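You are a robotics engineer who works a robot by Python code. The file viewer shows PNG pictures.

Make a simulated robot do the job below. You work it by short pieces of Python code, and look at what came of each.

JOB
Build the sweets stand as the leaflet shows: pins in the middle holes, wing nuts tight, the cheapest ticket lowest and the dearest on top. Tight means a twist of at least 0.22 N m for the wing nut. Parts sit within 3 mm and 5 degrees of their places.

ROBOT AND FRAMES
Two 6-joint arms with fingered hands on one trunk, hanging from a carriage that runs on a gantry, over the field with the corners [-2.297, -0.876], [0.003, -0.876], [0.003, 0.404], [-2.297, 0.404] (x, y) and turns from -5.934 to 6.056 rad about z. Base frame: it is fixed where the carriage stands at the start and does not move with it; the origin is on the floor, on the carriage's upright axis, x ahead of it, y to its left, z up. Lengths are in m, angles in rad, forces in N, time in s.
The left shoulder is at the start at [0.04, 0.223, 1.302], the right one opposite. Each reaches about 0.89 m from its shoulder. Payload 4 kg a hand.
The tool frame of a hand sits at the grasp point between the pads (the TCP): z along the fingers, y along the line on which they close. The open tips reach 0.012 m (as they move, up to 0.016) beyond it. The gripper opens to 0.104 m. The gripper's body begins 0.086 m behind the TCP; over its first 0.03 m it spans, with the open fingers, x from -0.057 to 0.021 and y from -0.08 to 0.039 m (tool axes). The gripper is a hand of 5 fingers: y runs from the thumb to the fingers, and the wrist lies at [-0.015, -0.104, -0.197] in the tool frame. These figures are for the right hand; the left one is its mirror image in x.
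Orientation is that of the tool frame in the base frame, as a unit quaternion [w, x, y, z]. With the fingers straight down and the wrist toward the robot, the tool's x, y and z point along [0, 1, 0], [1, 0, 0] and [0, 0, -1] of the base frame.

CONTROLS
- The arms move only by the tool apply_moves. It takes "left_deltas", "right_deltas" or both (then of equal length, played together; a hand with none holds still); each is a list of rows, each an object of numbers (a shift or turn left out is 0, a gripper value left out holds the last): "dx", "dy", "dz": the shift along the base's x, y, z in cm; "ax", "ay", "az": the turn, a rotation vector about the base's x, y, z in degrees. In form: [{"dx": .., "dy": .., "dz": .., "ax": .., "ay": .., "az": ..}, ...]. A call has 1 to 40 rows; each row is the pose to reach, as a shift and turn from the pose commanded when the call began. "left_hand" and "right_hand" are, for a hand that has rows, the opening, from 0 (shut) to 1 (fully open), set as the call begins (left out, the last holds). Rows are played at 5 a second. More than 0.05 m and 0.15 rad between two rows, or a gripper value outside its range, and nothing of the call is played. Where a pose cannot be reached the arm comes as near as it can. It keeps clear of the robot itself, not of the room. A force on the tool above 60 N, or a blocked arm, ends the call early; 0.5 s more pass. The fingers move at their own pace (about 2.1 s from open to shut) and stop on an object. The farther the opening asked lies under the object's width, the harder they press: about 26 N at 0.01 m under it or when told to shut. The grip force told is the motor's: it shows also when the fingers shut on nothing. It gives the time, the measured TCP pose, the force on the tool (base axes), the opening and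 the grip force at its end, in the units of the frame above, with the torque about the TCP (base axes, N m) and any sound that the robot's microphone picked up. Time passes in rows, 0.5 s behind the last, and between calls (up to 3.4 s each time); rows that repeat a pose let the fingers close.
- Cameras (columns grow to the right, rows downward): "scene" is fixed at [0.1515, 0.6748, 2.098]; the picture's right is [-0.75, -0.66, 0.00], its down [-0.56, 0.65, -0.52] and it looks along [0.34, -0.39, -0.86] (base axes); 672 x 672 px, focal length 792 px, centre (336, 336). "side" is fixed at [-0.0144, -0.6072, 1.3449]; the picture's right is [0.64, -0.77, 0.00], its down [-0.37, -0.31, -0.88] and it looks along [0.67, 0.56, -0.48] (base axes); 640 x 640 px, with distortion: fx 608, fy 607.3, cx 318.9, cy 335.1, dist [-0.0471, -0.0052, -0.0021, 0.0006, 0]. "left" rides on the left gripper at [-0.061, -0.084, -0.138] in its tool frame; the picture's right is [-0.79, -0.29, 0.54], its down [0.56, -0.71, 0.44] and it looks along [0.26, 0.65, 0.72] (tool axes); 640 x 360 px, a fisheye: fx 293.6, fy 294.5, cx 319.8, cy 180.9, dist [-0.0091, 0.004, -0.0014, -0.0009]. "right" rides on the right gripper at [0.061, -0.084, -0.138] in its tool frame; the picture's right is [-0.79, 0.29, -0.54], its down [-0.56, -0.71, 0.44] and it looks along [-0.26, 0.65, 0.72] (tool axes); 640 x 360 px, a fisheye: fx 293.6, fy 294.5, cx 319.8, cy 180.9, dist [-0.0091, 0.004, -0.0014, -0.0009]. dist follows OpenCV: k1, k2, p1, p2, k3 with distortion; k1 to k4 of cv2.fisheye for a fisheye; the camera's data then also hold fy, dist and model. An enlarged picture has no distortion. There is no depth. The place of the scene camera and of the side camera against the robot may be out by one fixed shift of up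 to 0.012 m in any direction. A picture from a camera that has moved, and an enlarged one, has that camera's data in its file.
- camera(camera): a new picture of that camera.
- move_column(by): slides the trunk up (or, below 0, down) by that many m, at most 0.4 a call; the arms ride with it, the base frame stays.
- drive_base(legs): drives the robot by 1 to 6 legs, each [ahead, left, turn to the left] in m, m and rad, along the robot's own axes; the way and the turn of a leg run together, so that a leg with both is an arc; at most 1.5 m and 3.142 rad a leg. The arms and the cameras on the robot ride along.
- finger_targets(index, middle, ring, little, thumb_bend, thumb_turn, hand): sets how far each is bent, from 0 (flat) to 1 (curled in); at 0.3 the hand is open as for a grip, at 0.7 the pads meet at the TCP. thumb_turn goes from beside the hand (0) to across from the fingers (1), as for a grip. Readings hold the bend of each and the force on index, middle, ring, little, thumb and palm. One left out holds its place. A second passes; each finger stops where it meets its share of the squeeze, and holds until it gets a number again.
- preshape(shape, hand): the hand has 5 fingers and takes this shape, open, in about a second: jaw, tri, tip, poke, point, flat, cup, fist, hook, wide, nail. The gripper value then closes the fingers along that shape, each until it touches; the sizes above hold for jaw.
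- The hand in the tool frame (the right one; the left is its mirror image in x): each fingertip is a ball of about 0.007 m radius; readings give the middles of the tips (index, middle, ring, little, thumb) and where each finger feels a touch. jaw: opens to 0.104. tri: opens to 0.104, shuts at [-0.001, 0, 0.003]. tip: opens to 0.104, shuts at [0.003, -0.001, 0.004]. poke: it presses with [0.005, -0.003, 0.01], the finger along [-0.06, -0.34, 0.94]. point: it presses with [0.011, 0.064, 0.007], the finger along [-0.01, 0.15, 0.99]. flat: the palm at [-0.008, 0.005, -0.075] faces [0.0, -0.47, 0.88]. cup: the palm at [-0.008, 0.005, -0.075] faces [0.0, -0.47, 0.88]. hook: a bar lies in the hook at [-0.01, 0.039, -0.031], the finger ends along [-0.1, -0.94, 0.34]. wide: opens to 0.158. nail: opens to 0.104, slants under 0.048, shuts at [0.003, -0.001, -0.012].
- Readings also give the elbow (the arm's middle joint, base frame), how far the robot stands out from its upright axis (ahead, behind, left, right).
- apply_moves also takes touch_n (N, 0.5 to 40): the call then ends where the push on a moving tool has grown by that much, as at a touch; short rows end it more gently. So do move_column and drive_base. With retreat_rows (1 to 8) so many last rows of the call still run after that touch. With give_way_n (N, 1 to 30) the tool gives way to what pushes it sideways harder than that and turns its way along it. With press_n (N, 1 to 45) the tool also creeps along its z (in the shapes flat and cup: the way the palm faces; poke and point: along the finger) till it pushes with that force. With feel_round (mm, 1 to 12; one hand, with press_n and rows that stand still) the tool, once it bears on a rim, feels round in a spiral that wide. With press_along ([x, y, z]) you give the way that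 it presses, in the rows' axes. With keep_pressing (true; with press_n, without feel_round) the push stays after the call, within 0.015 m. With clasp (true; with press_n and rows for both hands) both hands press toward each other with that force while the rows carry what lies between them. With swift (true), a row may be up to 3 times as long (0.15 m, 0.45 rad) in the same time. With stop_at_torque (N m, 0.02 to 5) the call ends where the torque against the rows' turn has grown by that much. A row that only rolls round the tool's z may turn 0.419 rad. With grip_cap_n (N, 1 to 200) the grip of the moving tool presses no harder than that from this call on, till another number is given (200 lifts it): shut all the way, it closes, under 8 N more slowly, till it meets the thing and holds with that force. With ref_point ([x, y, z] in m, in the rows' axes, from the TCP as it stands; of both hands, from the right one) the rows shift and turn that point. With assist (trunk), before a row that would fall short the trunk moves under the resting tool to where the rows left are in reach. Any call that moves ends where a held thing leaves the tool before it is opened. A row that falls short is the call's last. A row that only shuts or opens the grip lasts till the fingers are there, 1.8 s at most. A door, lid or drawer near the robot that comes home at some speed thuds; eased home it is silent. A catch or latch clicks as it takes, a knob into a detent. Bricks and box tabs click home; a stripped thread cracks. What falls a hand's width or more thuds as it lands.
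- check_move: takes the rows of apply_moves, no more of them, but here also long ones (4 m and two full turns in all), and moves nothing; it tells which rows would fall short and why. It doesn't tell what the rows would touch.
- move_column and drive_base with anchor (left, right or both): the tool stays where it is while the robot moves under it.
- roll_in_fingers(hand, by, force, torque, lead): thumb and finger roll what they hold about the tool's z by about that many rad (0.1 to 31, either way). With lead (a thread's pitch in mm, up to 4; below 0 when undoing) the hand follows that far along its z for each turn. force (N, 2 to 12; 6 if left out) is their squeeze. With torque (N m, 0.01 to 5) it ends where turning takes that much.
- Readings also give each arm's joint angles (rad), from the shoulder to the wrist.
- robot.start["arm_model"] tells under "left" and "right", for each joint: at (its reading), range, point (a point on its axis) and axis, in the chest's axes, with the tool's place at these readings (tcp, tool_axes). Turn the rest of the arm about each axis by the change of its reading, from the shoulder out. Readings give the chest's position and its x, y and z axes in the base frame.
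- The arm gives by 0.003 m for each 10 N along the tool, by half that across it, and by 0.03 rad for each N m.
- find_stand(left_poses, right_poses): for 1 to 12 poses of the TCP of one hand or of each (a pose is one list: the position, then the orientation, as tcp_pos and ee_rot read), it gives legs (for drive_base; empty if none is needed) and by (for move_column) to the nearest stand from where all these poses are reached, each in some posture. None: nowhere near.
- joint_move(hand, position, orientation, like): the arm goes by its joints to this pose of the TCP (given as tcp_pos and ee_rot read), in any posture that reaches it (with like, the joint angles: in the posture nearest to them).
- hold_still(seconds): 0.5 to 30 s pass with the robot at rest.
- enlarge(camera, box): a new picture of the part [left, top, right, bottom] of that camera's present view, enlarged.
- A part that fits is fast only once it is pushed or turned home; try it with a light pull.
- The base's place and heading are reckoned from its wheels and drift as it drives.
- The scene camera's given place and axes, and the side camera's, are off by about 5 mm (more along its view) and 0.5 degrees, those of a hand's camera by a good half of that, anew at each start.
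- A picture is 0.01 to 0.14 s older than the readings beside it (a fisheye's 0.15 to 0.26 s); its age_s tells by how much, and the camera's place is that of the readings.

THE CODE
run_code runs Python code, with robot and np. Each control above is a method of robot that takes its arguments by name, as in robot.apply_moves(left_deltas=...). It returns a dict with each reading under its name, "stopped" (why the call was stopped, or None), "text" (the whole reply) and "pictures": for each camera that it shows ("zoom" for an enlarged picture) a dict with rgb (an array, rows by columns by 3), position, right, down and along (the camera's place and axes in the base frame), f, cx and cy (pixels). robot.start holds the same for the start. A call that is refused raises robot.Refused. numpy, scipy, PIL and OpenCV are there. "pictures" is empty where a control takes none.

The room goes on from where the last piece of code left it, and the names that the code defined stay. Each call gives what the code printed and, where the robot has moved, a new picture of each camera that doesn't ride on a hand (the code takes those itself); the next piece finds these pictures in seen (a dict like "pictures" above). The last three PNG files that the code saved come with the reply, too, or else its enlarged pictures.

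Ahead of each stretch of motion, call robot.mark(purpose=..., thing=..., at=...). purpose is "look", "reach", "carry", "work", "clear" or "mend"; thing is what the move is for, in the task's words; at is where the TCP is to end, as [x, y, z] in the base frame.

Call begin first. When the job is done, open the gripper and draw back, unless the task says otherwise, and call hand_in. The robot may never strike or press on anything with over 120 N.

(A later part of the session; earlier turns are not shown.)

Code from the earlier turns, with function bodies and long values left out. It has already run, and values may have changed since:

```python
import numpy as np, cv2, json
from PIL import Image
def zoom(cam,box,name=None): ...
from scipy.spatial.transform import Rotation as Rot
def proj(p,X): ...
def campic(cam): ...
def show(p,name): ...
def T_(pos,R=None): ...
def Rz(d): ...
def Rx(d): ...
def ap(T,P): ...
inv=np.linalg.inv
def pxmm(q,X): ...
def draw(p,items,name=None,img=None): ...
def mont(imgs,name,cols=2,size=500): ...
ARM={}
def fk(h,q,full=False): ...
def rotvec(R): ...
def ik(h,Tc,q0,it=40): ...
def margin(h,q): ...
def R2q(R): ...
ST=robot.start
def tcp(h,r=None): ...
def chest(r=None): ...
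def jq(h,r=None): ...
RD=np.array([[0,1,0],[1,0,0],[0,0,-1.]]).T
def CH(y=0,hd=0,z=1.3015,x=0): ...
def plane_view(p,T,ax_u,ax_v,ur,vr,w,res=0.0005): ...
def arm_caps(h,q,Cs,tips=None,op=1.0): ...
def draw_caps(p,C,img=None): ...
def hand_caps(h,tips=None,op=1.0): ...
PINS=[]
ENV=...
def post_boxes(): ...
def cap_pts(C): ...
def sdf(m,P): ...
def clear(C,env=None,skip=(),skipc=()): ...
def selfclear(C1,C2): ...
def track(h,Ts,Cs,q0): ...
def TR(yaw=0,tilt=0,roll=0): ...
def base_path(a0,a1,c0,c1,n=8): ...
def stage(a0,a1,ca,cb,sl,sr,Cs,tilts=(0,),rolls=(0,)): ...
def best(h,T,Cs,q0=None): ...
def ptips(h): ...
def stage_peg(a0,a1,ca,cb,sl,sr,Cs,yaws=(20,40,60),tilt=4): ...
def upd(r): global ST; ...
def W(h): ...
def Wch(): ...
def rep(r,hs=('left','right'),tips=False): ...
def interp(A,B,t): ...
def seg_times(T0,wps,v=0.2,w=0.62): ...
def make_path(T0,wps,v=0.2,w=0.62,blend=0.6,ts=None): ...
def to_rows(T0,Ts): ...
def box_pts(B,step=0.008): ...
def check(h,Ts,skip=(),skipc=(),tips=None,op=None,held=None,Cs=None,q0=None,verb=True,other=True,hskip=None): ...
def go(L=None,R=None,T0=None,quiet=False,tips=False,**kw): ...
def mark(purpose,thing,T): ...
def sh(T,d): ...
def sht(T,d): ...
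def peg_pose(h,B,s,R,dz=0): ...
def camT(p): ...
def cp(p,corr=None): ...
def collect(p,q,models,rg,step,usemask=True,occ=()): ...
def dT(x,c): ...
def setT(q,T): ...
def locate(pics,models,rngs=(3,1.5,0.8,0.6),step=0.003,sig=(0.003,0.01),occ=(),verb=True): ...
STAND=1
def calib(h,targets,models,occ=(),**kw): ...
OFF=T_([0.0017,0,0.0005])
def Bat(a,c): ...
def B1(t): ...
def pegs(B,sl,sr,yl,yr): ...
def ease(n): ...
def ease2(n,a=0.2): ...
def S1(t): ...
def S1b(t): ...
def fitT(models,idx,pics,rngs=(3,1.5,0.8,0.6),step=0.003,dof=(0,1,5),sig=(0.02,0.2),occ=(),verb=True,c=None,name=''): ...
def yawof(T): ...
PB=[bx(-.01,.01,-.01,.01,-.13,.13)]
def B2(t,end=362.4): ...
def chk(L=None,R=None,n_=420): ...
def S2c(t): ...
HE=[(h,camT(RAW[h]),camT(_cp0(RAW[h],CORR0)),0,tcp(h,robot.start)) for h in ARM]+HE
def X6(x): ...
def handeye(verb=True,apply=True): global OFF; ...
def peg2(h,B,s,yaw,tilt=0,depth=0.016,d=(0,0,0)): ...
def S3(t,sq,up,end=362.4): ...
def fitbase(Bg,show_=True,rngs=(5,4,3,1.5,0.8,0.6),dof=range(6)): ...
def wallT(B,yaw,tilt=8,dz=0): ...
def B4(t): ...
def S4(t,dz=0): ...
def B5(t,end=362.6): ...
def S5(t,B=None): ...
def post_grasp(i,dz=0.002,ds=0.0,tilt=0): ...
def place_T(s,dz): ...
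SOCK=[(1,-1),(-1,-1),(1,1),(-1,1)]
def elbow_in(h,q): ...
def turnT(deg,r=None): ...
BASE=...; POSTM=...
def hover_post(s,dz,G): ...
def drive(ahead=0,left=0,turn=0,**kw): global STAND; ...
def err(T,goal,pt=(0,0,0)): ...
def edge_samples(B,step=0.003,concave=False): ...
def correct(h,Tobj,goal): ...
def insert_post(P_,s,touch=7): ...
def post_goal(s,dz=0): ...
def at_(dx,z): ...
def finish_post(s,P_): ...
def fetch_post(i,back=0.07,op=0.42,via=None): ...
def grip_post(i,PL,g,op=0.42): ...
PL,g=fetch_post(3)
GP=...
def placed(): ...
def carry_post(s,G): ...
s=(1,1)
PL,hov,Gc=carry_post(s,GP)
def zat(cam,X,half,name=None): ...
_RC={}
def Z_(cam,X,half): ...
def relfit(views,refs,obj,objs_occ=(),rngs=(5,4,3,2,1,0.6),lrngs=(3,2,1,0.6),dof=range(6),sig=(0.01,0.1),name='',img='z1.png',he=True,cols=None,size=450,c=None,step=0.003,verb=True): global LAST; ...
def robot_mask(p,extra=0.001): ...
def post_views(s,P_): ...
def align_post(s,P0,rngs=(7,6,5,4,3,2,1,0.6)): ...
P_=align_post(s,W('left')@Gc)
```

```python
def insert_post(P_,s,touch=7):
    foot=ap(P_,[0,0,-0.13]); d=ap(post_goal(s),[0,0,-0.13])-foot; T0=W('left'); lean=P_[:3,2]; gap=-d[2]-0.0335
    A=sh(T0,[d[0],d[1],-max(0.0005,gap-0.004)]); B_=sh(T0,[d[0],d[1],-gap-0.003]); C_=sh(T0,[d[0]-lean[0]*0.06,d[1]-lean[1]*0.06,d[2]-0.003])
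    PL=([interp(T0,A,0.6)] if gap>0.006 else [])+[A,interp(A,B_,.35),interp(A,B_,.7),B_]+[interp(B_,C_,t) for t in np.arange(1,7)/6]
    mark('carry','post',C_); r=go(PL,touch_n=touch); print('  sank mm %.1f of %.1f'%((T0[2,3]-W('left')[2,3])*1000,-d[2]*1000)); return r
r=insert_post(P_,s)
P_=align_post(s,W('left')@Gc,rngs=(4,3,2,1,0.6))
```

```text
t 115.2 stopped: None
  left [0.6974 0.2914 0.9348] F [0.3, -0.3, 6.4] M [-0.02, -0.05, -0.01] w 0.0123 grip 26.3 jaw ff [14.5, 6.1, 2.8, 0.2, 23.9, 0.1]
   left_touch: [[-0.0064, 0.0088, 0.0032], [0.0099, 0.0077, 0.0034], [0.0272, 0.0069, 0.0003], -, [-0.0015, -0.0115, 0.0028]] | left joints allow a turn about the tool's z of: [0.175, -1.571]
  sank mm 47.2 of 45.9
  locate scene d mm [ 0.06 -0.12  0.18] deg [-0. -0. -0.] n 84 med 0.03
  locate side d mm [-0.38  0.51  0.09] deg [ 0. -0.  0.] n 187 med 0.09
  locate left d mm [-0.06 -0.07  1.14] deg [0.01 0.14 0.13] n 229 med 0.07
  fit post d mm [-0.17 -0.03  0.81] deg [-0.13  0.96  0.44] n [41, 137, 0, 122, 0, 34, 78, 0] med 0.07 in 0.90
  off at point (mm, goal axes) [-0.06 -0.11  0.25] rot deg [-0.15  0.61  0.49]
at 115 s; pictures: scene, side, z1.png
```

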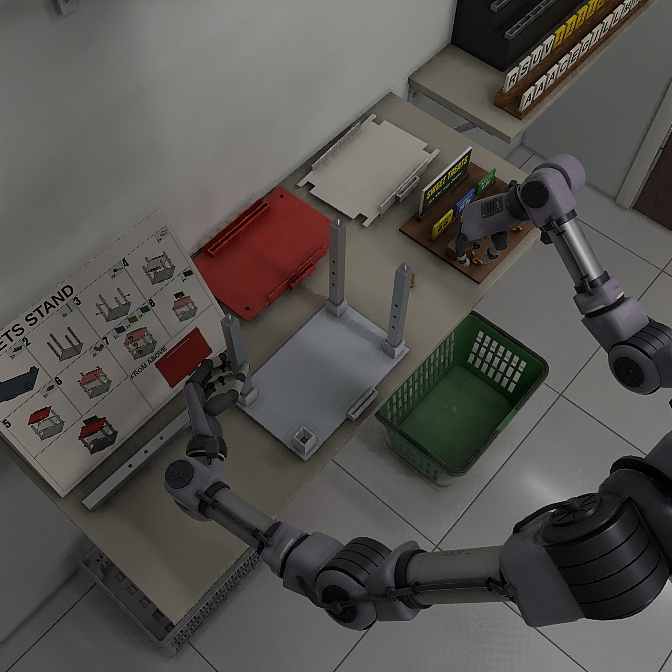

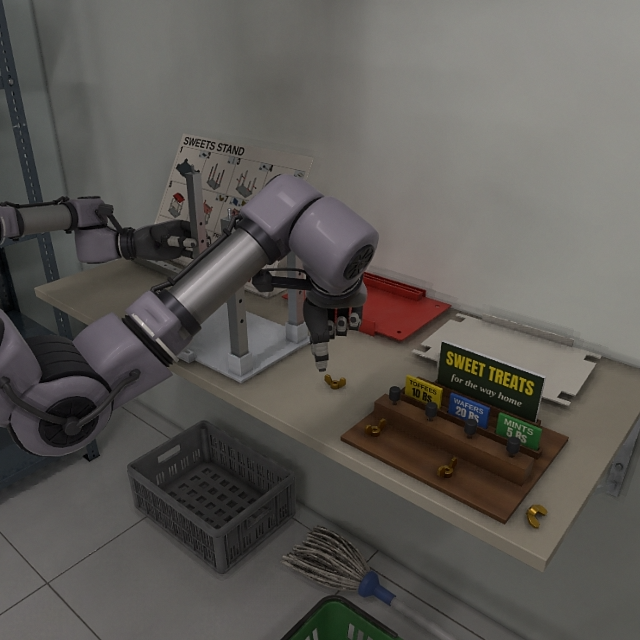

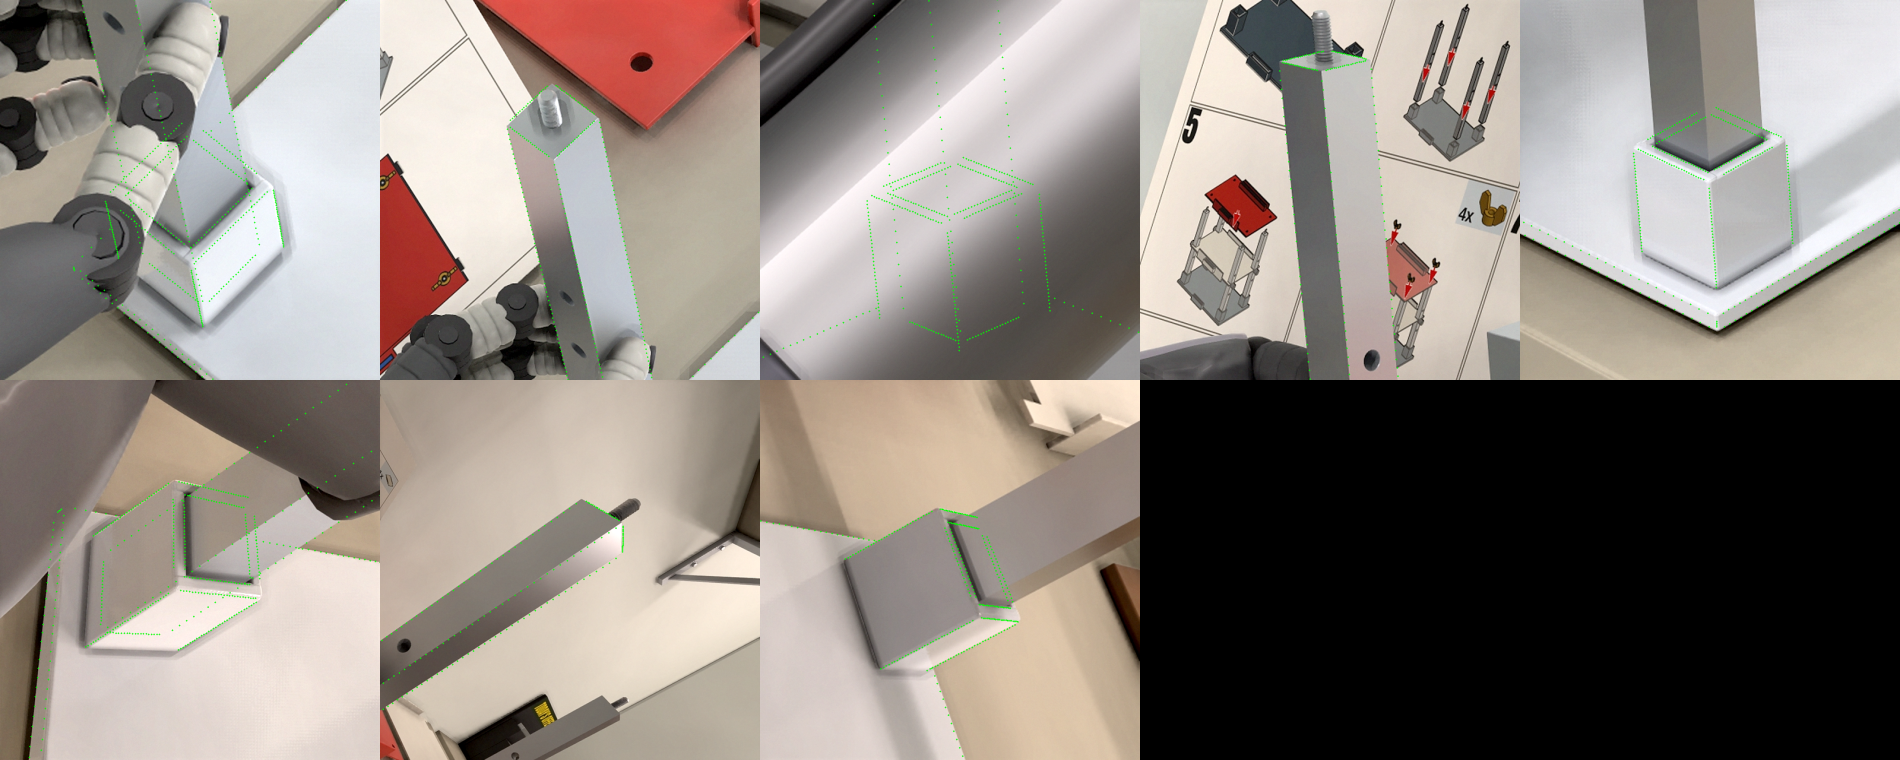

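```python
ENV['P++']=(post_boxes(),post_goal((1,1)))
T0=W('left'); g=post_grasp(4,0.004); B_=sh(T0,[0,0.08,0.008]); M=interp(B_,sh(g,[0,0,0.06]),0.55); M[:3,3]=[0.715,0.455,0.945]
PL,g=fetch_post(4,back=0.08,op=0.38,via=[M]); check('left',PL[-3:],op=0.38,skip=('post4','table'))
if chk(PL): GP=grip_post(4,PL,g,op=0.38)
```

```text
fit post4 d mm [-0.01  0.19  0.  ] deg [ 0.    0.   -0.02] n [186] med 0.05 in 1.00
  left 18 rows; margin 0.32 maxdq 0.16 clear (0.0132, 'post4', 't0', 17) self (0.3327, 'upper', 'upper', 0) held (9,) q [ 0.65  0.44  0.85  0.4  -0.9  -0.08]
  left 3 rows; margin 0.39 maxdq 1.80 clear (0.0181, 'leaflet', 'f1', 2) self (0.3327, 'upper', 'upper', 0) held (9,) q [ 0.67  0.43  0.74  0.4  -0.83 -0.11]
  check_move: every row is in reach
t 122.6 stopped: None
  left [0.7449 0.4811 0.812 ] F [-0.3, 0.3, 1.5] M [-0.02, -0.01, 0.01] w 0.0387 grip 0.1 jaw ff [0.7, 0.0, 0.0, 0.1, 0.9, 0.0]
   tips [[-0.0081, 0.0263, 0.0035], [0.0103, 0.0269, 0.0036], [0.0282, 0.0268, 0.0015], [0.0485, 0.0279, -0.0114], [-0.0006, -0.0288, 0.0027]] bend [0.55, 0.55, 0.55, 0.54, 0.55, 1.0]
   left_touch: [[-0.0121, 0.0274, 0.0121], -, -, -, [-0.0024, -0.0309, 0.0117]] | left joints allow a turn about the tool's z of: [0.349, -1.047]
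[[ 0.0252 -0.0006  0.0073]
 [ 0.0257 -0.0008 -0.0111]
 [ 0.0254  0.0012 -0.029 ]
 [ 0.0263  0.014  -0.0494]
 [-0.0299  0.0001  0.0002]]
t 123.3 stopped: None
  left [0.7448 0.481  0.8122] F [-1.6, 0.2, 2.5] M [-0.04, 0.05, 0.01] w 0.0248 grip 0.0 jaw ff [0.7, 0.0, 0.1, 0.0, 2.2, 0.1]
   tips [[-0.0073, 0.0179, 0.0041], [0.01, 0.0192, 0.0037], [0.0274, 0.0184, 0.001], [0.0474, 0.0219, -0.0114], [0.0, -0.0223, 0.0036]] bend [0.61, 0.61, 0.62, 0.59, 0.59, 1.0]
   left_touch: [[-0.0109, 0.0189, 0.0123], -, -, -, [-0.003, -0.025, 0.0122]] | left joints allow a turn about the tool's z of: [0.349, -1.047]
  fit post d mm [-0.07 -0.1   0.  ] deg [ 0.    0.   -0.03] n [92] med 0.05 in 0.99
[[-0.0087 -0.0043 -1.     -0.0006]
 [ 1.      0.0006 -0.0087  0.0012]
 [ 0.0006 -1.      0.0043  0.003 ]
 [ 0.      0.      0.      1.    ]]
at 123 s; pictures: scene, side, z1.png
```

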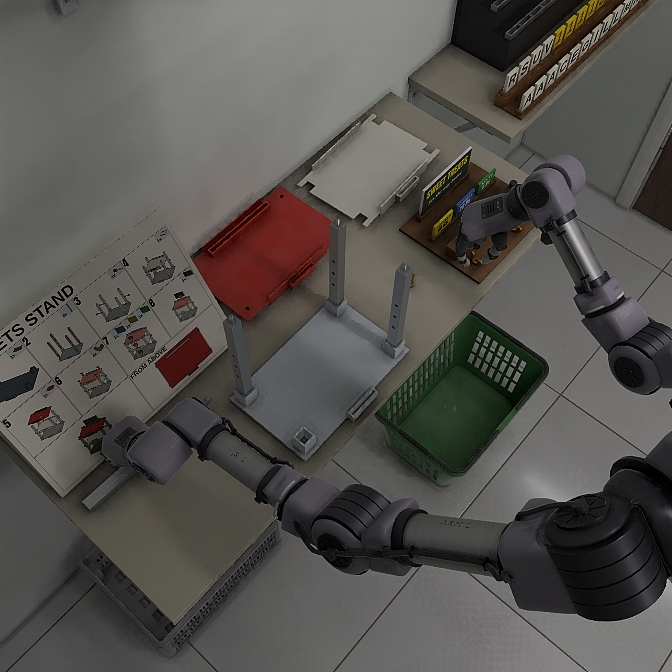

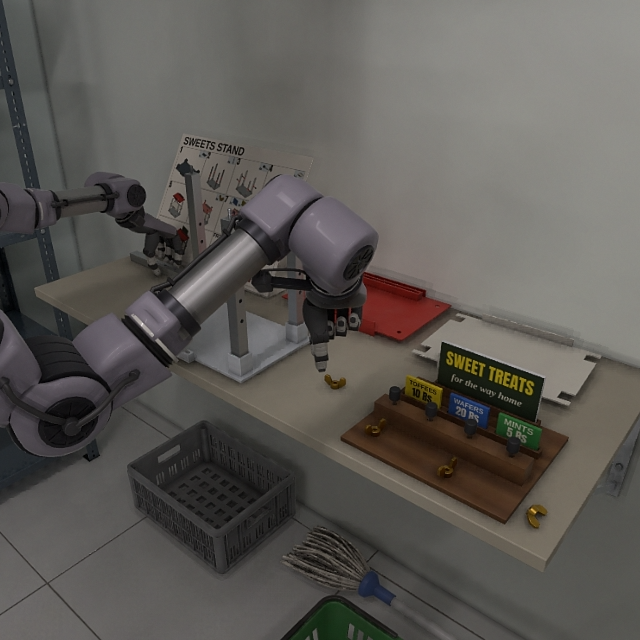

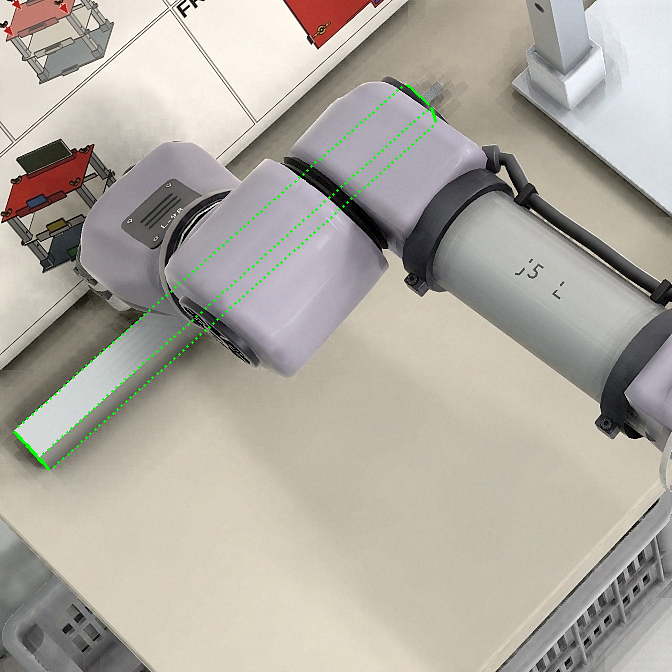

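```python
T0=W('left'); r=go([sh(T0,[0.001,0,0.002])]*4,left_hand=0.0,tips=True)
z=Z_('scene',[0.72,0.47,0.81],0.17); T=fitT([POSTM(4)],[0],[z],rngs=(6,5,4,3,2,1,0.6),name='post'); GP=inv(W('left'))@T; print(GP)
s=(-1,1); ENV.pop('post4')
Gc=GP@T_([0,0,0],Rot.from_rotvec(np.radians([0.7,0.7,-1.3])).as_matrix()); hov=sh(hover_post(s,0.046,Gc),[0.0005,0,0]); T0=W('left')
mid=interp(T0,hov,0.3); mid[:3,3]=T0[:3,3]+[-0.07,-0.0,0.13]; m2=interp(T0,hov,0.8); m2[:3,3]=[0.575,0.38,1.01]
PL=make_path(T0,[(sh(T0,[-0.005,0,0.04]),0.1),mid,m2,sh(hov,[0,0.015,0.025]),(hov,0.06)],blend=0.7); PL+=[PL[-1]]; q=check('left',PL[2:],held=(post_boxes(),GP)); chk(PL)
Image.fromarray(draw(z,[(PB,T)])).save('z1.png')
```

```text
t 124.5 stopped: None
  left [0.745  0.4821 0.8128] F [-1.2, -0.1, -0.5] M [0.08, 0.02, 0.0] w 0.0106 grip 25.8 jaw ff [14.8, 6.2, 1.5, 3.3, 24.4, 0.1]
   tips [[-0.0071, 0.0125, 0.0052], [0.0094, 0.0131, 0.0039], [0.0271, 0.0129, -0.0013], [0.0448, 0.0067, -0.0115], [0.0005, -0.0154, 0.0027]] bend [0.65, 0.66, 0.66, 0.7, 0.63, 1.0]
   left_touch: [[-0.0066, 0.0092, 0.0037], [0.0094, 0.0084, 0.0035], [0.0275, 0.0069, -0.0015], [0.0447, 0.0074, -0.0076], [-0.0001, -0.0121, 0.0032]] | left joints allow a turn about the tool's z of: [0.349, -1.047]
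  fit post d mm [-2.04  0.53  0.  ] deg [0.   0.   2.51] n [73] med 0.05 in 0.97
[[ 0.0356  0.0069 -0.9993 -0.0012]
 [ 0.9994 -0.0052  0.0356 -0.001 ]
 [-0.0049 -1.     -0.0071  0.0036]
 [ 0.      0.      0.      1.    ]]
  left 20 rows; margin 0.21 maxdq 0.27 clear (0.0275, 'table', 't0', 0) self (0.3327, 'upper', 'upper', 0) held (0.0129, 'base', 18) q [-0.14  0.82  1.68  2.54 -0.58 -0.21]
  check_move: every row is in reach
at 125 s; pictures: scene, side, z1.png
```

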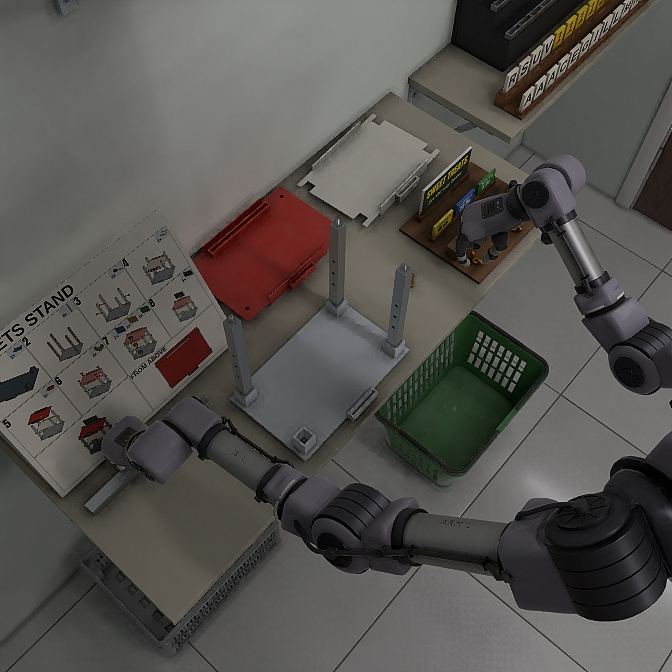

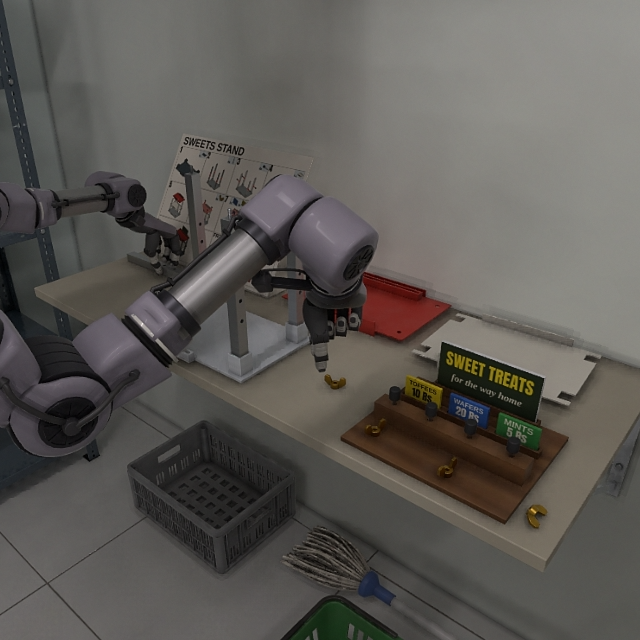

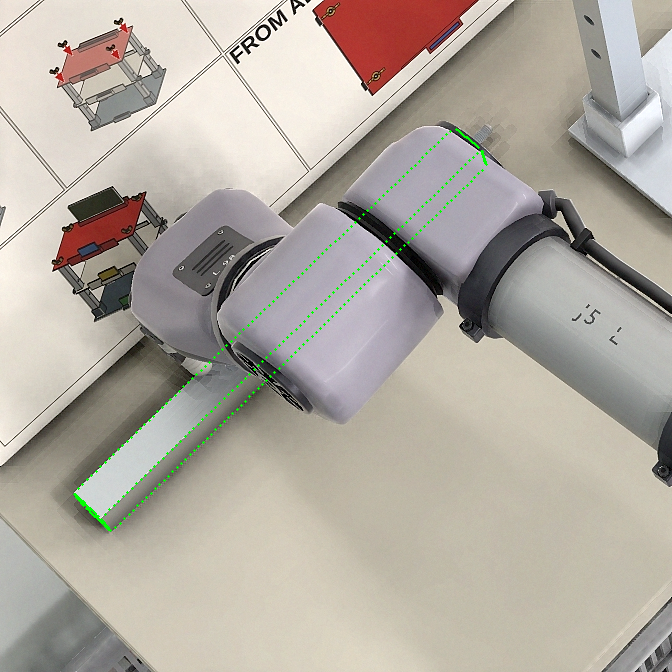

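```python
mark('carry','post',hov); r=go(PL)
def post_views(s,P_):
    X=post_goal(s)[:3,3]*[1,1,0]+[0,0,0.84]; top=ap(P_,[0,0,0.09])
    return {'scene':[(X,0.045),(top,0.06)],'side':[(X,0.045),(top,0.06),(ap(BASE,[-0.07,-0.125,0.02]),0.05)],'left':[(X,0.04),(ap(BASE,[-0.07,-0.125,0.02]),0.05),(ap(BASE,[-0.1,0.0,0.0]),0.06)],'right':[(X,0.045),(ap(BASE,[-0.07,-0.125,0.02]),0.05)]}
P_=align_post(s,W('left')@Gc)
```

```text
t 129.0 stopped: None
  left [0.5579 0.2869 0.9826] F [0.2, 0.6, -2.5] M [0.0, 0.01, 0.0] w 0.0103 grip 25.8 jaw ff [15.7, 6.4, 2.2, 0.6, 24.6, 0.0]
   left_touch: [[-0.0072, 0.0085, 0.0038], [0.0101, 0.0083, 0.0034], [0.0271, 0.0071, -0.0003], [0.0447, 0.0069, -0.0059], [0.0005, -0.0123, 0.0032]] | left joints allow a turn about the tool's z of: [1.571, -0.175]
  locate scene d mm [ 0.04 -0.05  0.12] deg [-0. -0. -0.] n 152 med 0.03
  locate side d mm [-0.34  0.54  0.06] deg [ 0. -0.  0.] n 182 med 0.09
  locate left d mm [3.64 3.06 0.37] deg [-0.36  0.57 -0.05] n 498 med 0.12
  locate right d mm [-5.32 -5.71 -1.73] deg [ 1.14 -0.37 -0.52] n 192 med 0.11
  fit post d mm [-0.91  2.15  0.28] deg [-1.31 -1.19  0.15] n [0, 80, 0, 118, 0, 49, 0, 21, 0] med 0.08 in 0.93
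  off at point (mm, goal axes) [ 4.65 -3.23 46.56] rot deg [-1.51 -1.39 -0.15]
at 129 s; pictures: scene, side, z1.png
```

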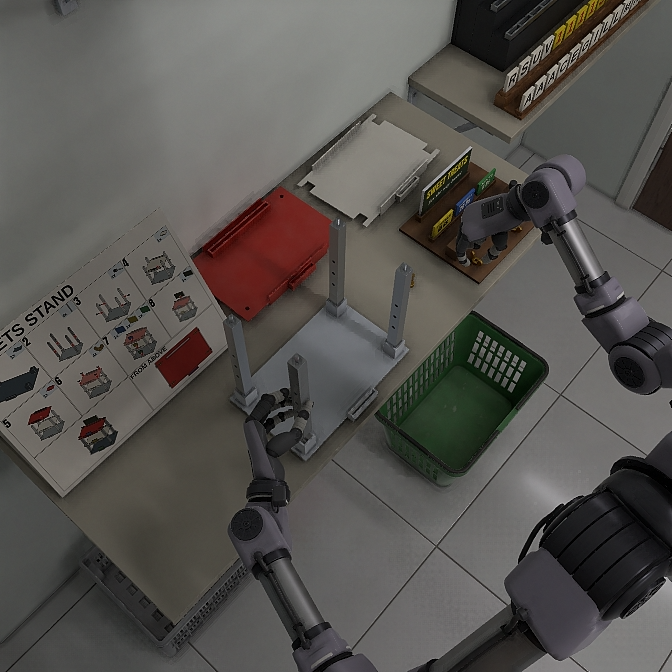

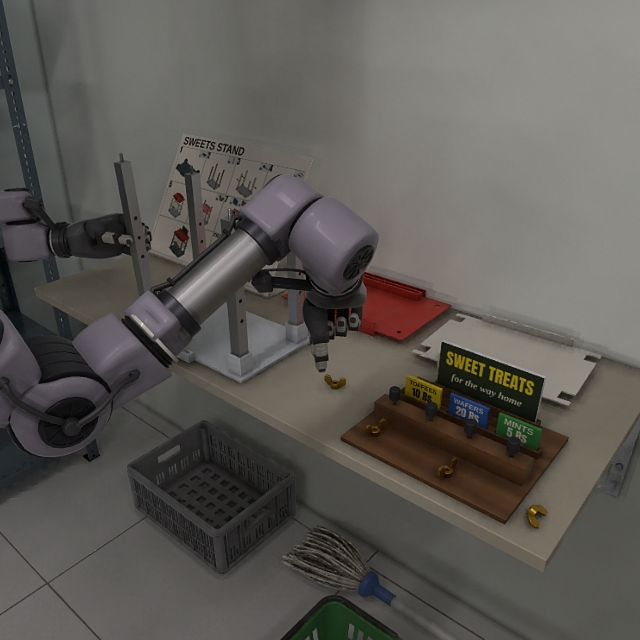

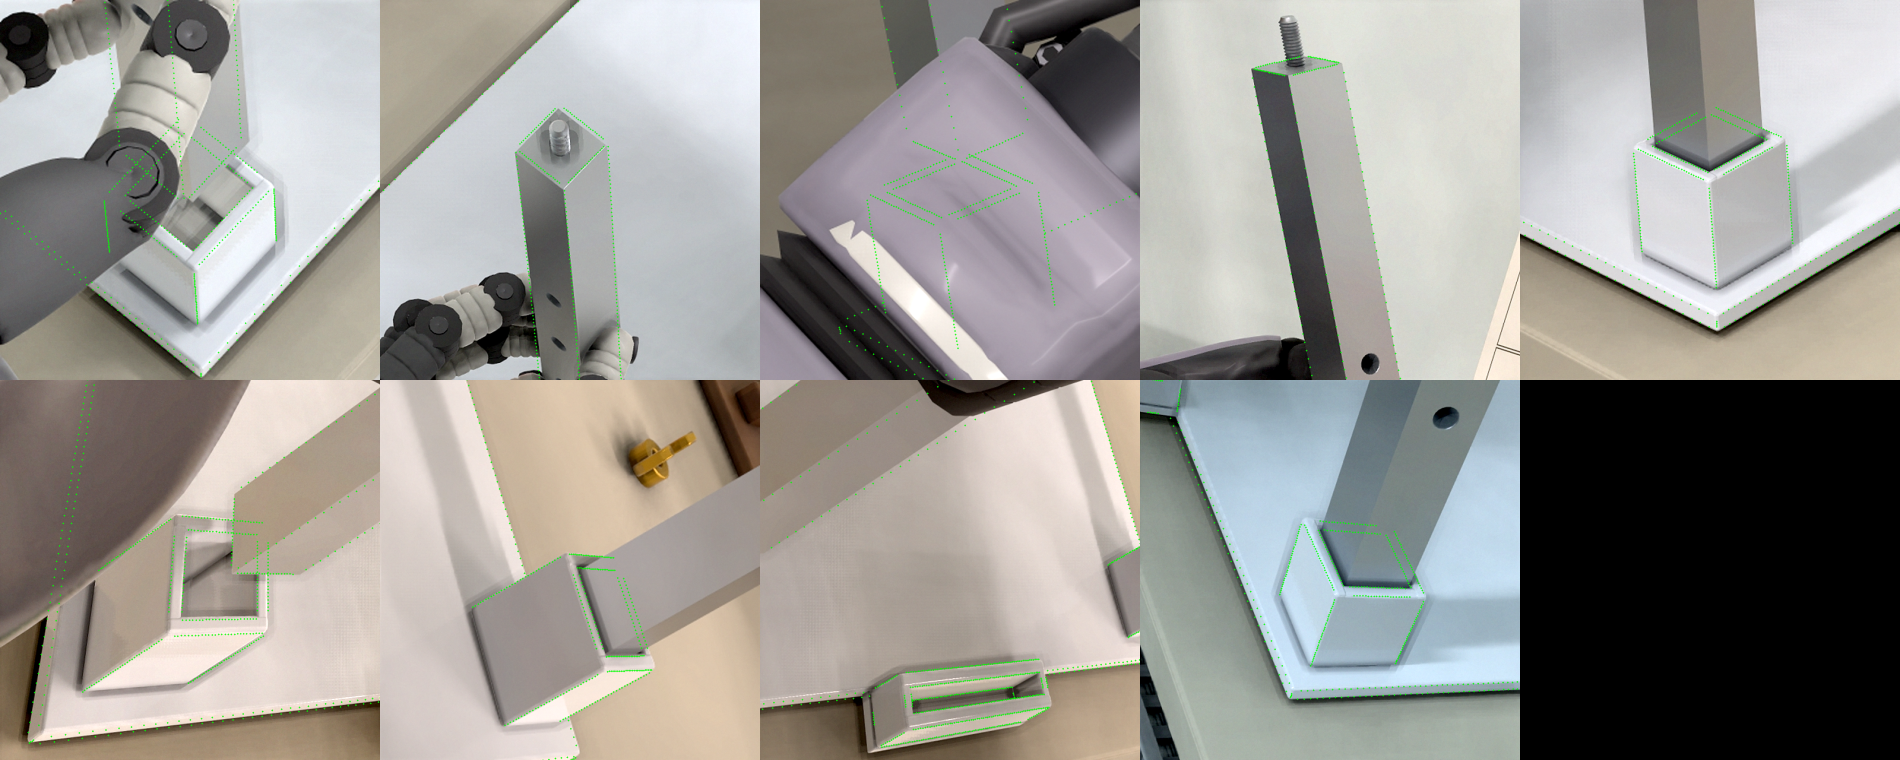

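```python
def post_views(s,P_):
    X=post_goal(s)[:3,3]*[1,1,0]+[0,0,0.84]; top=ap(P_,[0,0,0.09])
    return {'scene':[(X,0.045),(top,0.06)],'side':[(top,0.06),(ap(BASE,[-0.07,-0.125,0.02]),0.05)],'left':[(X,0.04),(ap(BASE,[-0.07,-0.125,0.02]),0.05),(ap(BASE,[-0.1,0.0,0.0]),0.06)]}
tgt=correct('left',P_,post_goal(s,0.038)); r=go(make_path(W('left'),[(tgt,0.025)],blend=0.4)+[tgt],quiet=True)
P_=align_post(s,post_goal(s,0.038),rngs=(3,2,1.5,1,0.6)); E=inv(post_goal(s))@P_
if np.abs(ap(E,[0,0,-0.13])[:2]).max()<0.0025 and np.abs(np.degrees(rotvec(E[:3,:3]))).max()<1.2:
    r=insert_post(P_,s); P_=align_post(s,post_goal(s),rngs=(3,2,1,0.6))
```

```text
locate scene d mm [ 0.03 -0.08  0.09] deg [-0. -0. -0.] n 135 med 0.03
  locate side d mm [-0.35  0.56  0.05] deg [0. 0. 0.] n 186 med 0.09
  locate left d mm [ 3.48  2.31 -0.52] deg [-0.52  0.54 -0.07] n 496 med 0.12
  fit post d mm [-0.59 -0.84  0.55] deg [-0.33  0.35  0.61] n [21, 121, 113, 0, 49, 0, 14] med 0.09 in 0.89
  off at point (mm, goal axes) [-1.41 -1.58 38.55] rot deg [-0.33  0.36  0.61]
t 133.2 stopped: stopped in row 10 (left hand): the force on the tool changed by as much as was asked; the commanded pose now lies on the row's line, as far along as the tool got
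  left [0.5573 0.2895 0.9359] F [0.0, -0.1, 1.1] M [0.04, -0.01, 0.01] w 0.0102 grip 26.3 jaw ff [14.8, 6.4, 2.4, 1.4, 24.5, 0.0]
   left_touch: [[-0.0068, 0.0077, 0.0043], [0.0097, 0.0084, 0.0042], [0.027, 0.007, -0.0015], [0.046, 0.0055, -0.0057], [-0.0004, -0.0124, 0.0029]] | left joints allow a turn about the tool's z of: [1.222, -2.269] | stopped in row 10 (left hand): the force on the tool changed by as much as was asked; the commanded pose now lies on the row's line, as far along as the tool got
  sank mm 39.2 of 38.6
  locate scene d mm [ 0.04 -0.11  0.11] deg [-0. -0. -0.] n 118 med 0.03
  locate side d mm [-0.32  0.59  0.02] deg [ 0. -0.  0.] n 183 med 0.09
  locate left d mm [ 4.54  1.39 -1.7 ] deg [-0.49  0.71 -0.18] n 546 med 0.13
  fit post d mm [ 1.79 -0.28  0.44] deg [-0.98 -0.08  0.57] n [29, 151, 77, 0, 27, 0, 11] med 0.04 in 0.91
  off at point (mm, goal axes) [ 1.94 -2.53  0.46] rot deg [-0.98 -0.06  0.57]
at 133 s; pictures: scene, side, z1.png
```

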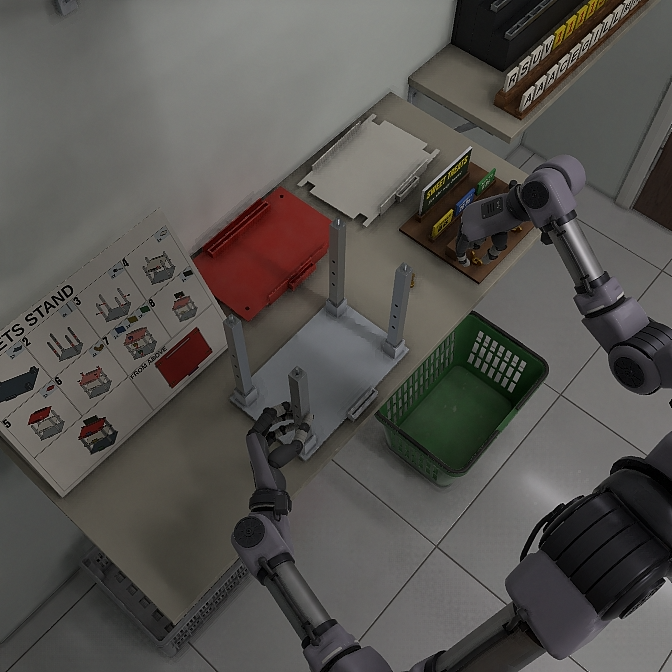

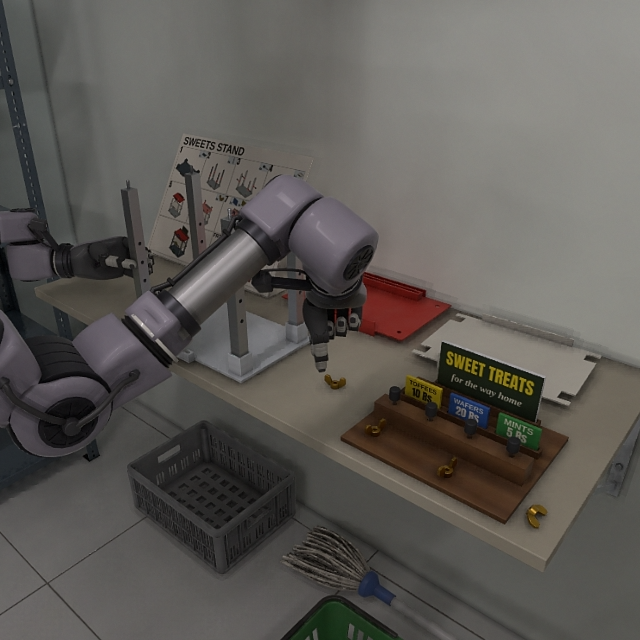

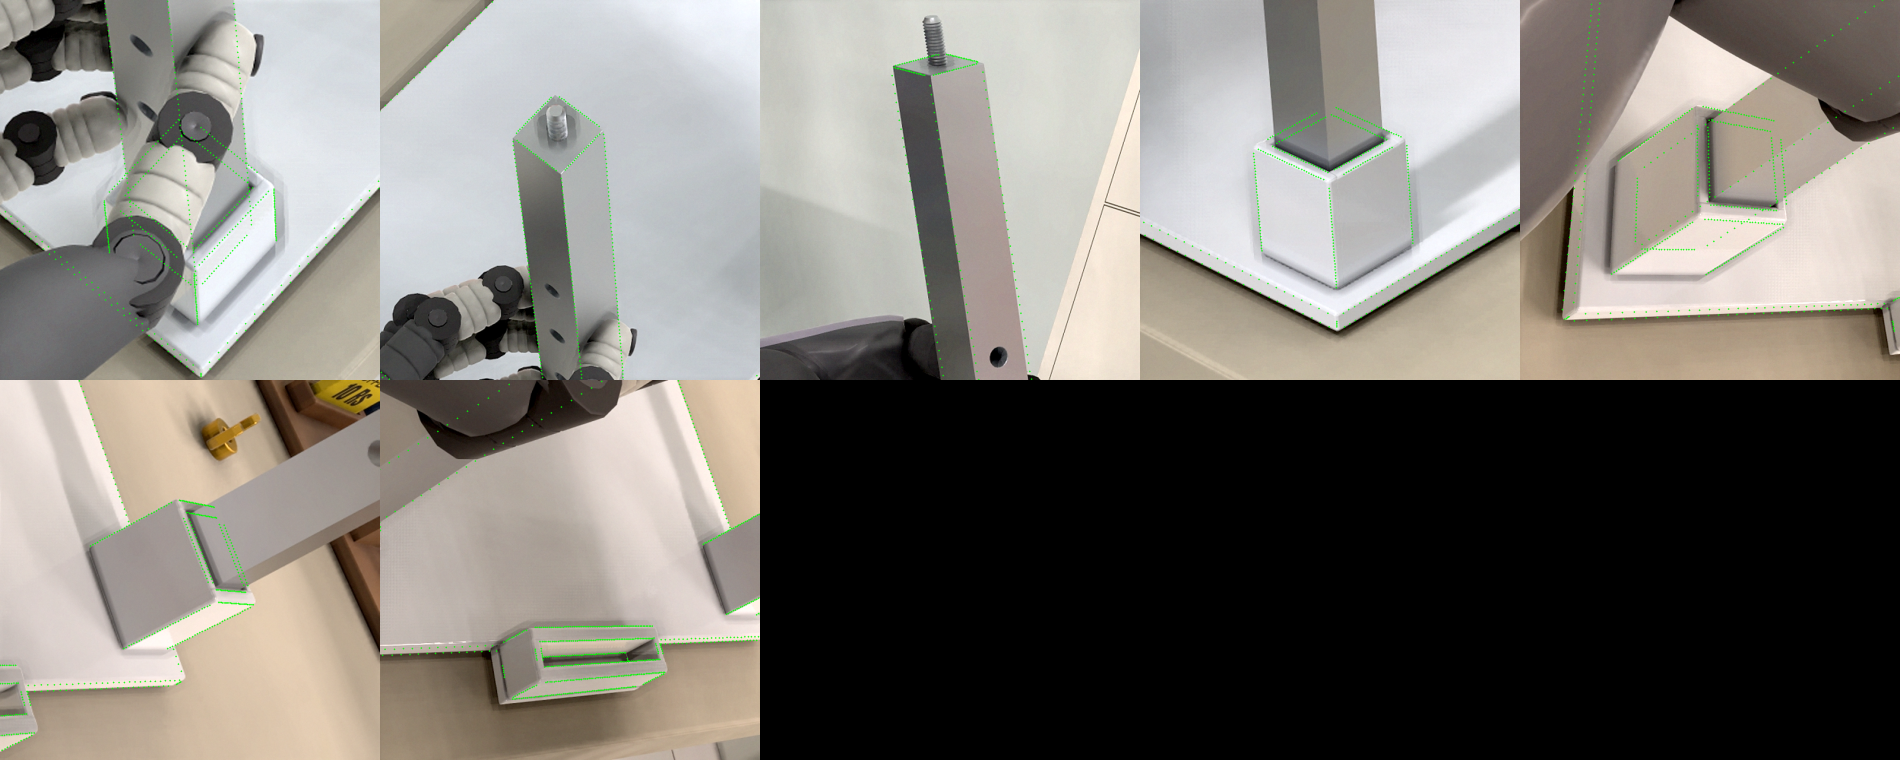

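```python
ENV['P-+']=(post_boxes(),post_goal((-1,1)))
def elb(h,q): e=fk(h,q,True)[1][2]; return abs(e[1])+0.35*max(0,e[0]-0.1)
def score(h,T,Cs,env=True,skip=(),op=0.3,q0=None):
    q,ok=ik(h,inv(Cs)@T,ARM[h]['at'] if q0 is None else q0,60)
    if not ok: return -1,q
    m=min(margin(h,q),(elb(h,q)-0.165)*10)
    if env:
        c=clear(arm_caps(h,q,Cs,op=op),skip=skip,skipc=('t0','t1','t2','t3','t4','f0','f1','f2','f3','th')); m=min(m,c[0]*10)
    return round(float(m),2),q
def pin_pick(i,yaw): return T_(PINS[i]-[0,0,0.004],TR(yaw))
def pin_ins(s,roll,out=0.0):
    X=ap(post_goal(s),[0,s[1]*(0.01+0.012+out),0]); R=BASE[:3,:3]@Rx(-90*s[1])@RD@Rz(roll*s[1]); return T_(X,R)
res=[]
for cy in (0.115,0.0,-0.1,-0.16,-0.22,-0.28):
  for hd in (0,-14,-25,-35,-45):
    Cs=CH(cy,hd,1.3); o=[]
    for h,i,ys in (('left',0,(-30,-50,-70,-90)),('left',1,(-30,-50,-70,-90)),('right',2,(0,30,60,80)),('right',3,(0,30,60,80))):
        o.append(max((score(h,pin_pick(i,y),Cs)[0],y) for y in ys))
    print(cy,hd,o)
for cy,hd in((0.115,-14),(0.115,0),(0.16,-14),(0.05,0)):
  Cs=CH(cy,hd,1.3); print('ins',cy,hd)
  for s_ in SOCK:
    h='left' if s_[1]>0 else 'right'; print('  ',s_,[(ro,min(score(h,pin_ins(s_,ro,o),Cs)[0] for o in(0,0.06))) for ro in(-40,-20,0,20,40)])
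print(pin_ins((1,1),20)[:3,1],pin_ins((1,-1),20)[:3,1])
```

```text
0.115 0 [(-1, -30), (-1, -30), (0.63, 0), (0.63, 0)]
0.115 -14 [(-1, -30), (-1, -30), (0.51, 0), (0.19, 0)]
0.115 -25 [(-1, -30), (-1, -30), (-1, 80), (-1, 80)]
0.115 -35 [(0.15, -70), (-1, -30), (-1, 80), (-1, 80)]
0.115 -45 [(0.38, -90), (0.26, -70), (-1, 80), (-1, 80)]
0.0 0 [(-1, -30), (-1, -30), (0.61, 30), (0.63, 0)]
0.0 -14 [(-1, -30), (-1, -30), (0.4, 30), (0.42, 0)]
0.0 -25 [(0.17, -90), (0.05, -70), (0.12, 0), (0.23, 0)]
0.0 -35 [(0.35, -90), (0.27, -90), (-1, 80), (-1, 80)]
0.0 -45 [(0.57, -90), (0.46, -90), (-1, 80), (-1, 80)]
-0.1 0 [(-1, -30), (-1, -30), (0.5, 60), (0.62, 30)]
-0.1 -14 [(0.13, -90), (0.06, -90), (0.28, 60), (0.33, 30)]
-0.1 -25 [(0.32, -90), (0.22, -90), (0.04, 30), (0.15, 30)]
-0.1 -35 [(0.48, -70), (0.42, -90), (-1, 80), (-1, 80)]
-0.1 -45 [(0.6, -50), (0.58, -70), (-1, 80), (-1, 80)]
-0.16 0 [(0.02, -90), (-1, -30), (0.43, 60), (0.5, 60)]
-0.16 -14 [(0.22, -90), (0.13, -90), (0.18, 60), (0.28, 60)]
-0.16 -25 [(0.42, -90), (0.32, -90), (-1, 80), (0.04, 30)]
-0.16 -35 [(0.58, -70), (0.49, -90), (-1, 80), (-1, 80)]
-0.16 -45 [(0.62, -30), (0.59, -90), (-1, 80), (-1, 80)]
-0.22 0 [(0.09, -90), (0.02, -90), (0.34, 80), (0.43, 60)]
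-0.22 -14 [(0.33, -90), (0.22, -90), (0.07, 60), (0.18, 60)]
-0.22 -25 [(0.53, -70), (0.42, -90), (-1, 80), (-1, 80)]
-0.22 -35 [(0.61, -30), (0.58, -70), (-1, 80), (-1, 80)]
-0.22 -45 [(0.58, -70), (0.62, -30), (-1, 80), (-1, 80)]
-0.28 0 [(0.19, -90), (0.09, -90), (0.22, 80), (0.34, 80)]
-0.28 -14 [(0.43, -70), (0.33, -90), (-1, 80), (0.07, 60)]
-0.28 -25 [(0.6, -50), (0.54, -70), (-1, 80), (-1, 80)]
-0.28 -35 [(0.62, -90), (0.6, -30), (-1, 80), (-1, 80)]
-0.28 -45 [(0.57, -70), (0.62, -90), (-1, 80), (-1, 80)]
ins 0.115 -14
   (1, -1) [(-40, -1), (-20, -1), (0, -1), (20, -1), (40, -1)]
   (-1, -1) [(-40, 0.23), (-20, 0.27), (0, 0.31), (20, 0.35), (40, -1)]
   (1, 1) [(-40, 0.59), (-20, 0.49), (0, -1), (20, -1), (40, -1)]
   (-1, 1) [(-40, 0.75), (-20, 0.45), (0, 0.2), (20, 0.09), (40, 0.08)]
ins 0.115 0
   (1, -1) [(-40, 0.26), (-20, 0.09), (0, -1), (20, -1), (40, -1)]
   (-1, -1) [(-40, 0.53), (-20, 0.55), (0, 0.58), (20, 0.43), (40, 0.09)]
   (1, 1) [(-40, -1), (-20, -1), (0, -1), (20, -1), (40, -1)]
   (-1, 1) [(-40, 0.77), (-20, 0.78), (0, 0.79), (20, 0.47), (40, 0.12)]
ins 0.16 -14
   (1, -1) [(-40, -1), (-20, -1), (0, -1), (20, -1), (40, -1)]
   (-1, -1) [(-40, 0.33), (-20, 0.37), (0, 0.4), (20, 0.31), (40, -1)]
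   (1, 1) [(-40, 0.74), (-20, 0.67), (0, 0.4), (20, -1), (40, -1)]
   (-1, 1) [(-40, 0.68), (-20, 0.62), (0, 0.31), (20, 0.14), (40, 0.1)]
ins 0.05 0
   (1, -1) [(-40, 0.37), (-20, 0.38), (0, -1), (20, -1), (40, -1)]
   (-1, -1) [(-40, 0.34), (-20, 0.37), (0, 0.42), (20, 0.42), (40, 0.09)]
   (1, 1) [(-40, -1), (-20, -1), (0, -1), (20, -1), (40, -1)]
   (-1, 1) [(-40, 0.75), (-20, 0.78), (0, 0.69), (20, 0.33), (40, -1)]
[0.9396 0.0118 0.342 ] [0.9396 0.0118 0.342 ]
at 133 s; pictures: none, as the robot has not moved
```

```python
for cz in (1.22,1.15):
  for cy,hd in((0.115,-14),(0.115,-7),(0.115,0),(0.15,-7),(0.05,-14)):
    Cs=CH(cy,hd,cz); o=[]
    for s_ in SOCK:
        h='left' if s_[1]>0 else 'right'; o.append([min(score(h,pin_ins(s_,ro,o_),Cs)[0] for o_ in(0,0.06)) for ro in(-40,-20,0)])
    print('ins',cz,cy,hd,o)
  for cy,hd in((-0.12,-14),(-0.17,-14),(-0.2,-14),(-0.22,-7),(0.115,-45),(0.115,-40)):
    Cs=CH(cy,hd,cz); o=[]
    for h,i,ys in (('left',0,(-30,-50,-70,-90)),('left',1,(-30,-50,-70,-90)),('right',2,(0,30,60,80)),('right',3,(0,30,60,80))):
        o.append(max((score(h,pin_pick(i,y),Cs)[0],y) for y in ys))
    print('pick',cz,cy,hd,o)
```

```text
ins 1.22 0.115 -14 [[-1, -1, -1], [0.2, 0.23, 0.27], [0.78, 0.78, 0.65], [0.48, 0.15, -1]]
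ins 1.22 0.115 -7 [[0.35, 0.37, -1], [0.36, 0.38, 0.42], [0.71, 0.73, 0.55], [0.63, 0.65, 0.49]]
ins 1.22 0.115 0 [[0.49, 0.46, 0.09], [0.54, 0.56, 0.59], [0.53, 0.52, 0.27], [0.72, 0.74, 0.79]]
ins 1.22 0.15 -7 [[0.27, 0.28, -1], [0.46, 0.49, 0.52], [0.75, 0.78, 0.68], [0.58, 0.6, 0.64]]
ins 1.22 0.05 -14 [[-1, -1, -1], [-0.35, -0.31, -0.15], [0.64, 0.59, 0.37], [0.17, -1, -1]]
pick 1.22 -0.12 -14 [(0.13, -90), (0.05, -90), (0.25, 80), (0.34, 60)]
pick 1.22 -0.17 -14 [(0.22, -90), (0.12, -90), (0.17, 80), (0.27, 80)]
pick 1.22 -0.2 -14 [(0.23, -70), (0.17, -90), (0.12, 80), (0.22, 80)]
pick 1.22 -0.22 -7 [(0.18, -90), (0.08, -90), (0.19, 80), (0.28, 60)]
pick 1.22 0.115 -45 [(0.38, -90), (0.31, -90), (-1, 80), (-1, 80)]
pick 1.22 0.115 -40 [(0.28, -90), (0.17, -90), (-1, 80), (-1, 80)]
ins 1.15 0.115 -14 [[0.21, 0.23, 0.09], [0.18, 0.2, 0.24], [0.78, 0.78, 0.67], [-1, -1, -1]]
ins 1.15 0.115 -7 [[0.34, 0.36, 0.09], [0.35, 0.37, 0.41], [0.67, 0.78, 0.7], [0.5, 0.51, 0.42]]
ins 1.15 0.115 0 [[0.49, 0.47, 0.1], [0.55, 0.55, 0.6], [0.59, 0.7, 0.67], [0.6, 0.6, 0.66]]
ins 1.15 0.15 -7 [[0.41, 0.43, 0.09], [0.46, 0.49, 0.52], [0.69, 0.78, 0.7], [0.46, 0.46, 0.53]]
ins 1.15 0.05 -14 [[0.1, 0.11, 0.09], [-1, -1, -0.31], [0.73, 0.78, 0.58], [-1, -1, -1]]
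pick 1.15 -0.12 -14 [(0.12, -90), (0.03, -90), (0.22, 60), (0.27, 30)]
pick 1.15 -0.17 -14 [(0.15, -70), (0.1, -90), (0.16, 80), (0.24, 60)]
pick 1.15 -0.2 -14 [(0.18, -70), (0.15, -90), (0.1, 80), (0.18, 80)]
pick 1.15 -0.22 -7 [(0.12, -70), (0.06, -90), (0.14, 60), (0.19, 60)]
pick 1.15 0.115 -45 [(0.38, -90), (0.3, -90), (-1, 80), (-1, 80)]
pick 1.15 0.115 -40 [(0.27, -90), (0.21, -90), (-1, 80), (-1, 80)]
at 133 s; pictures: none, as the robot has not moved
```

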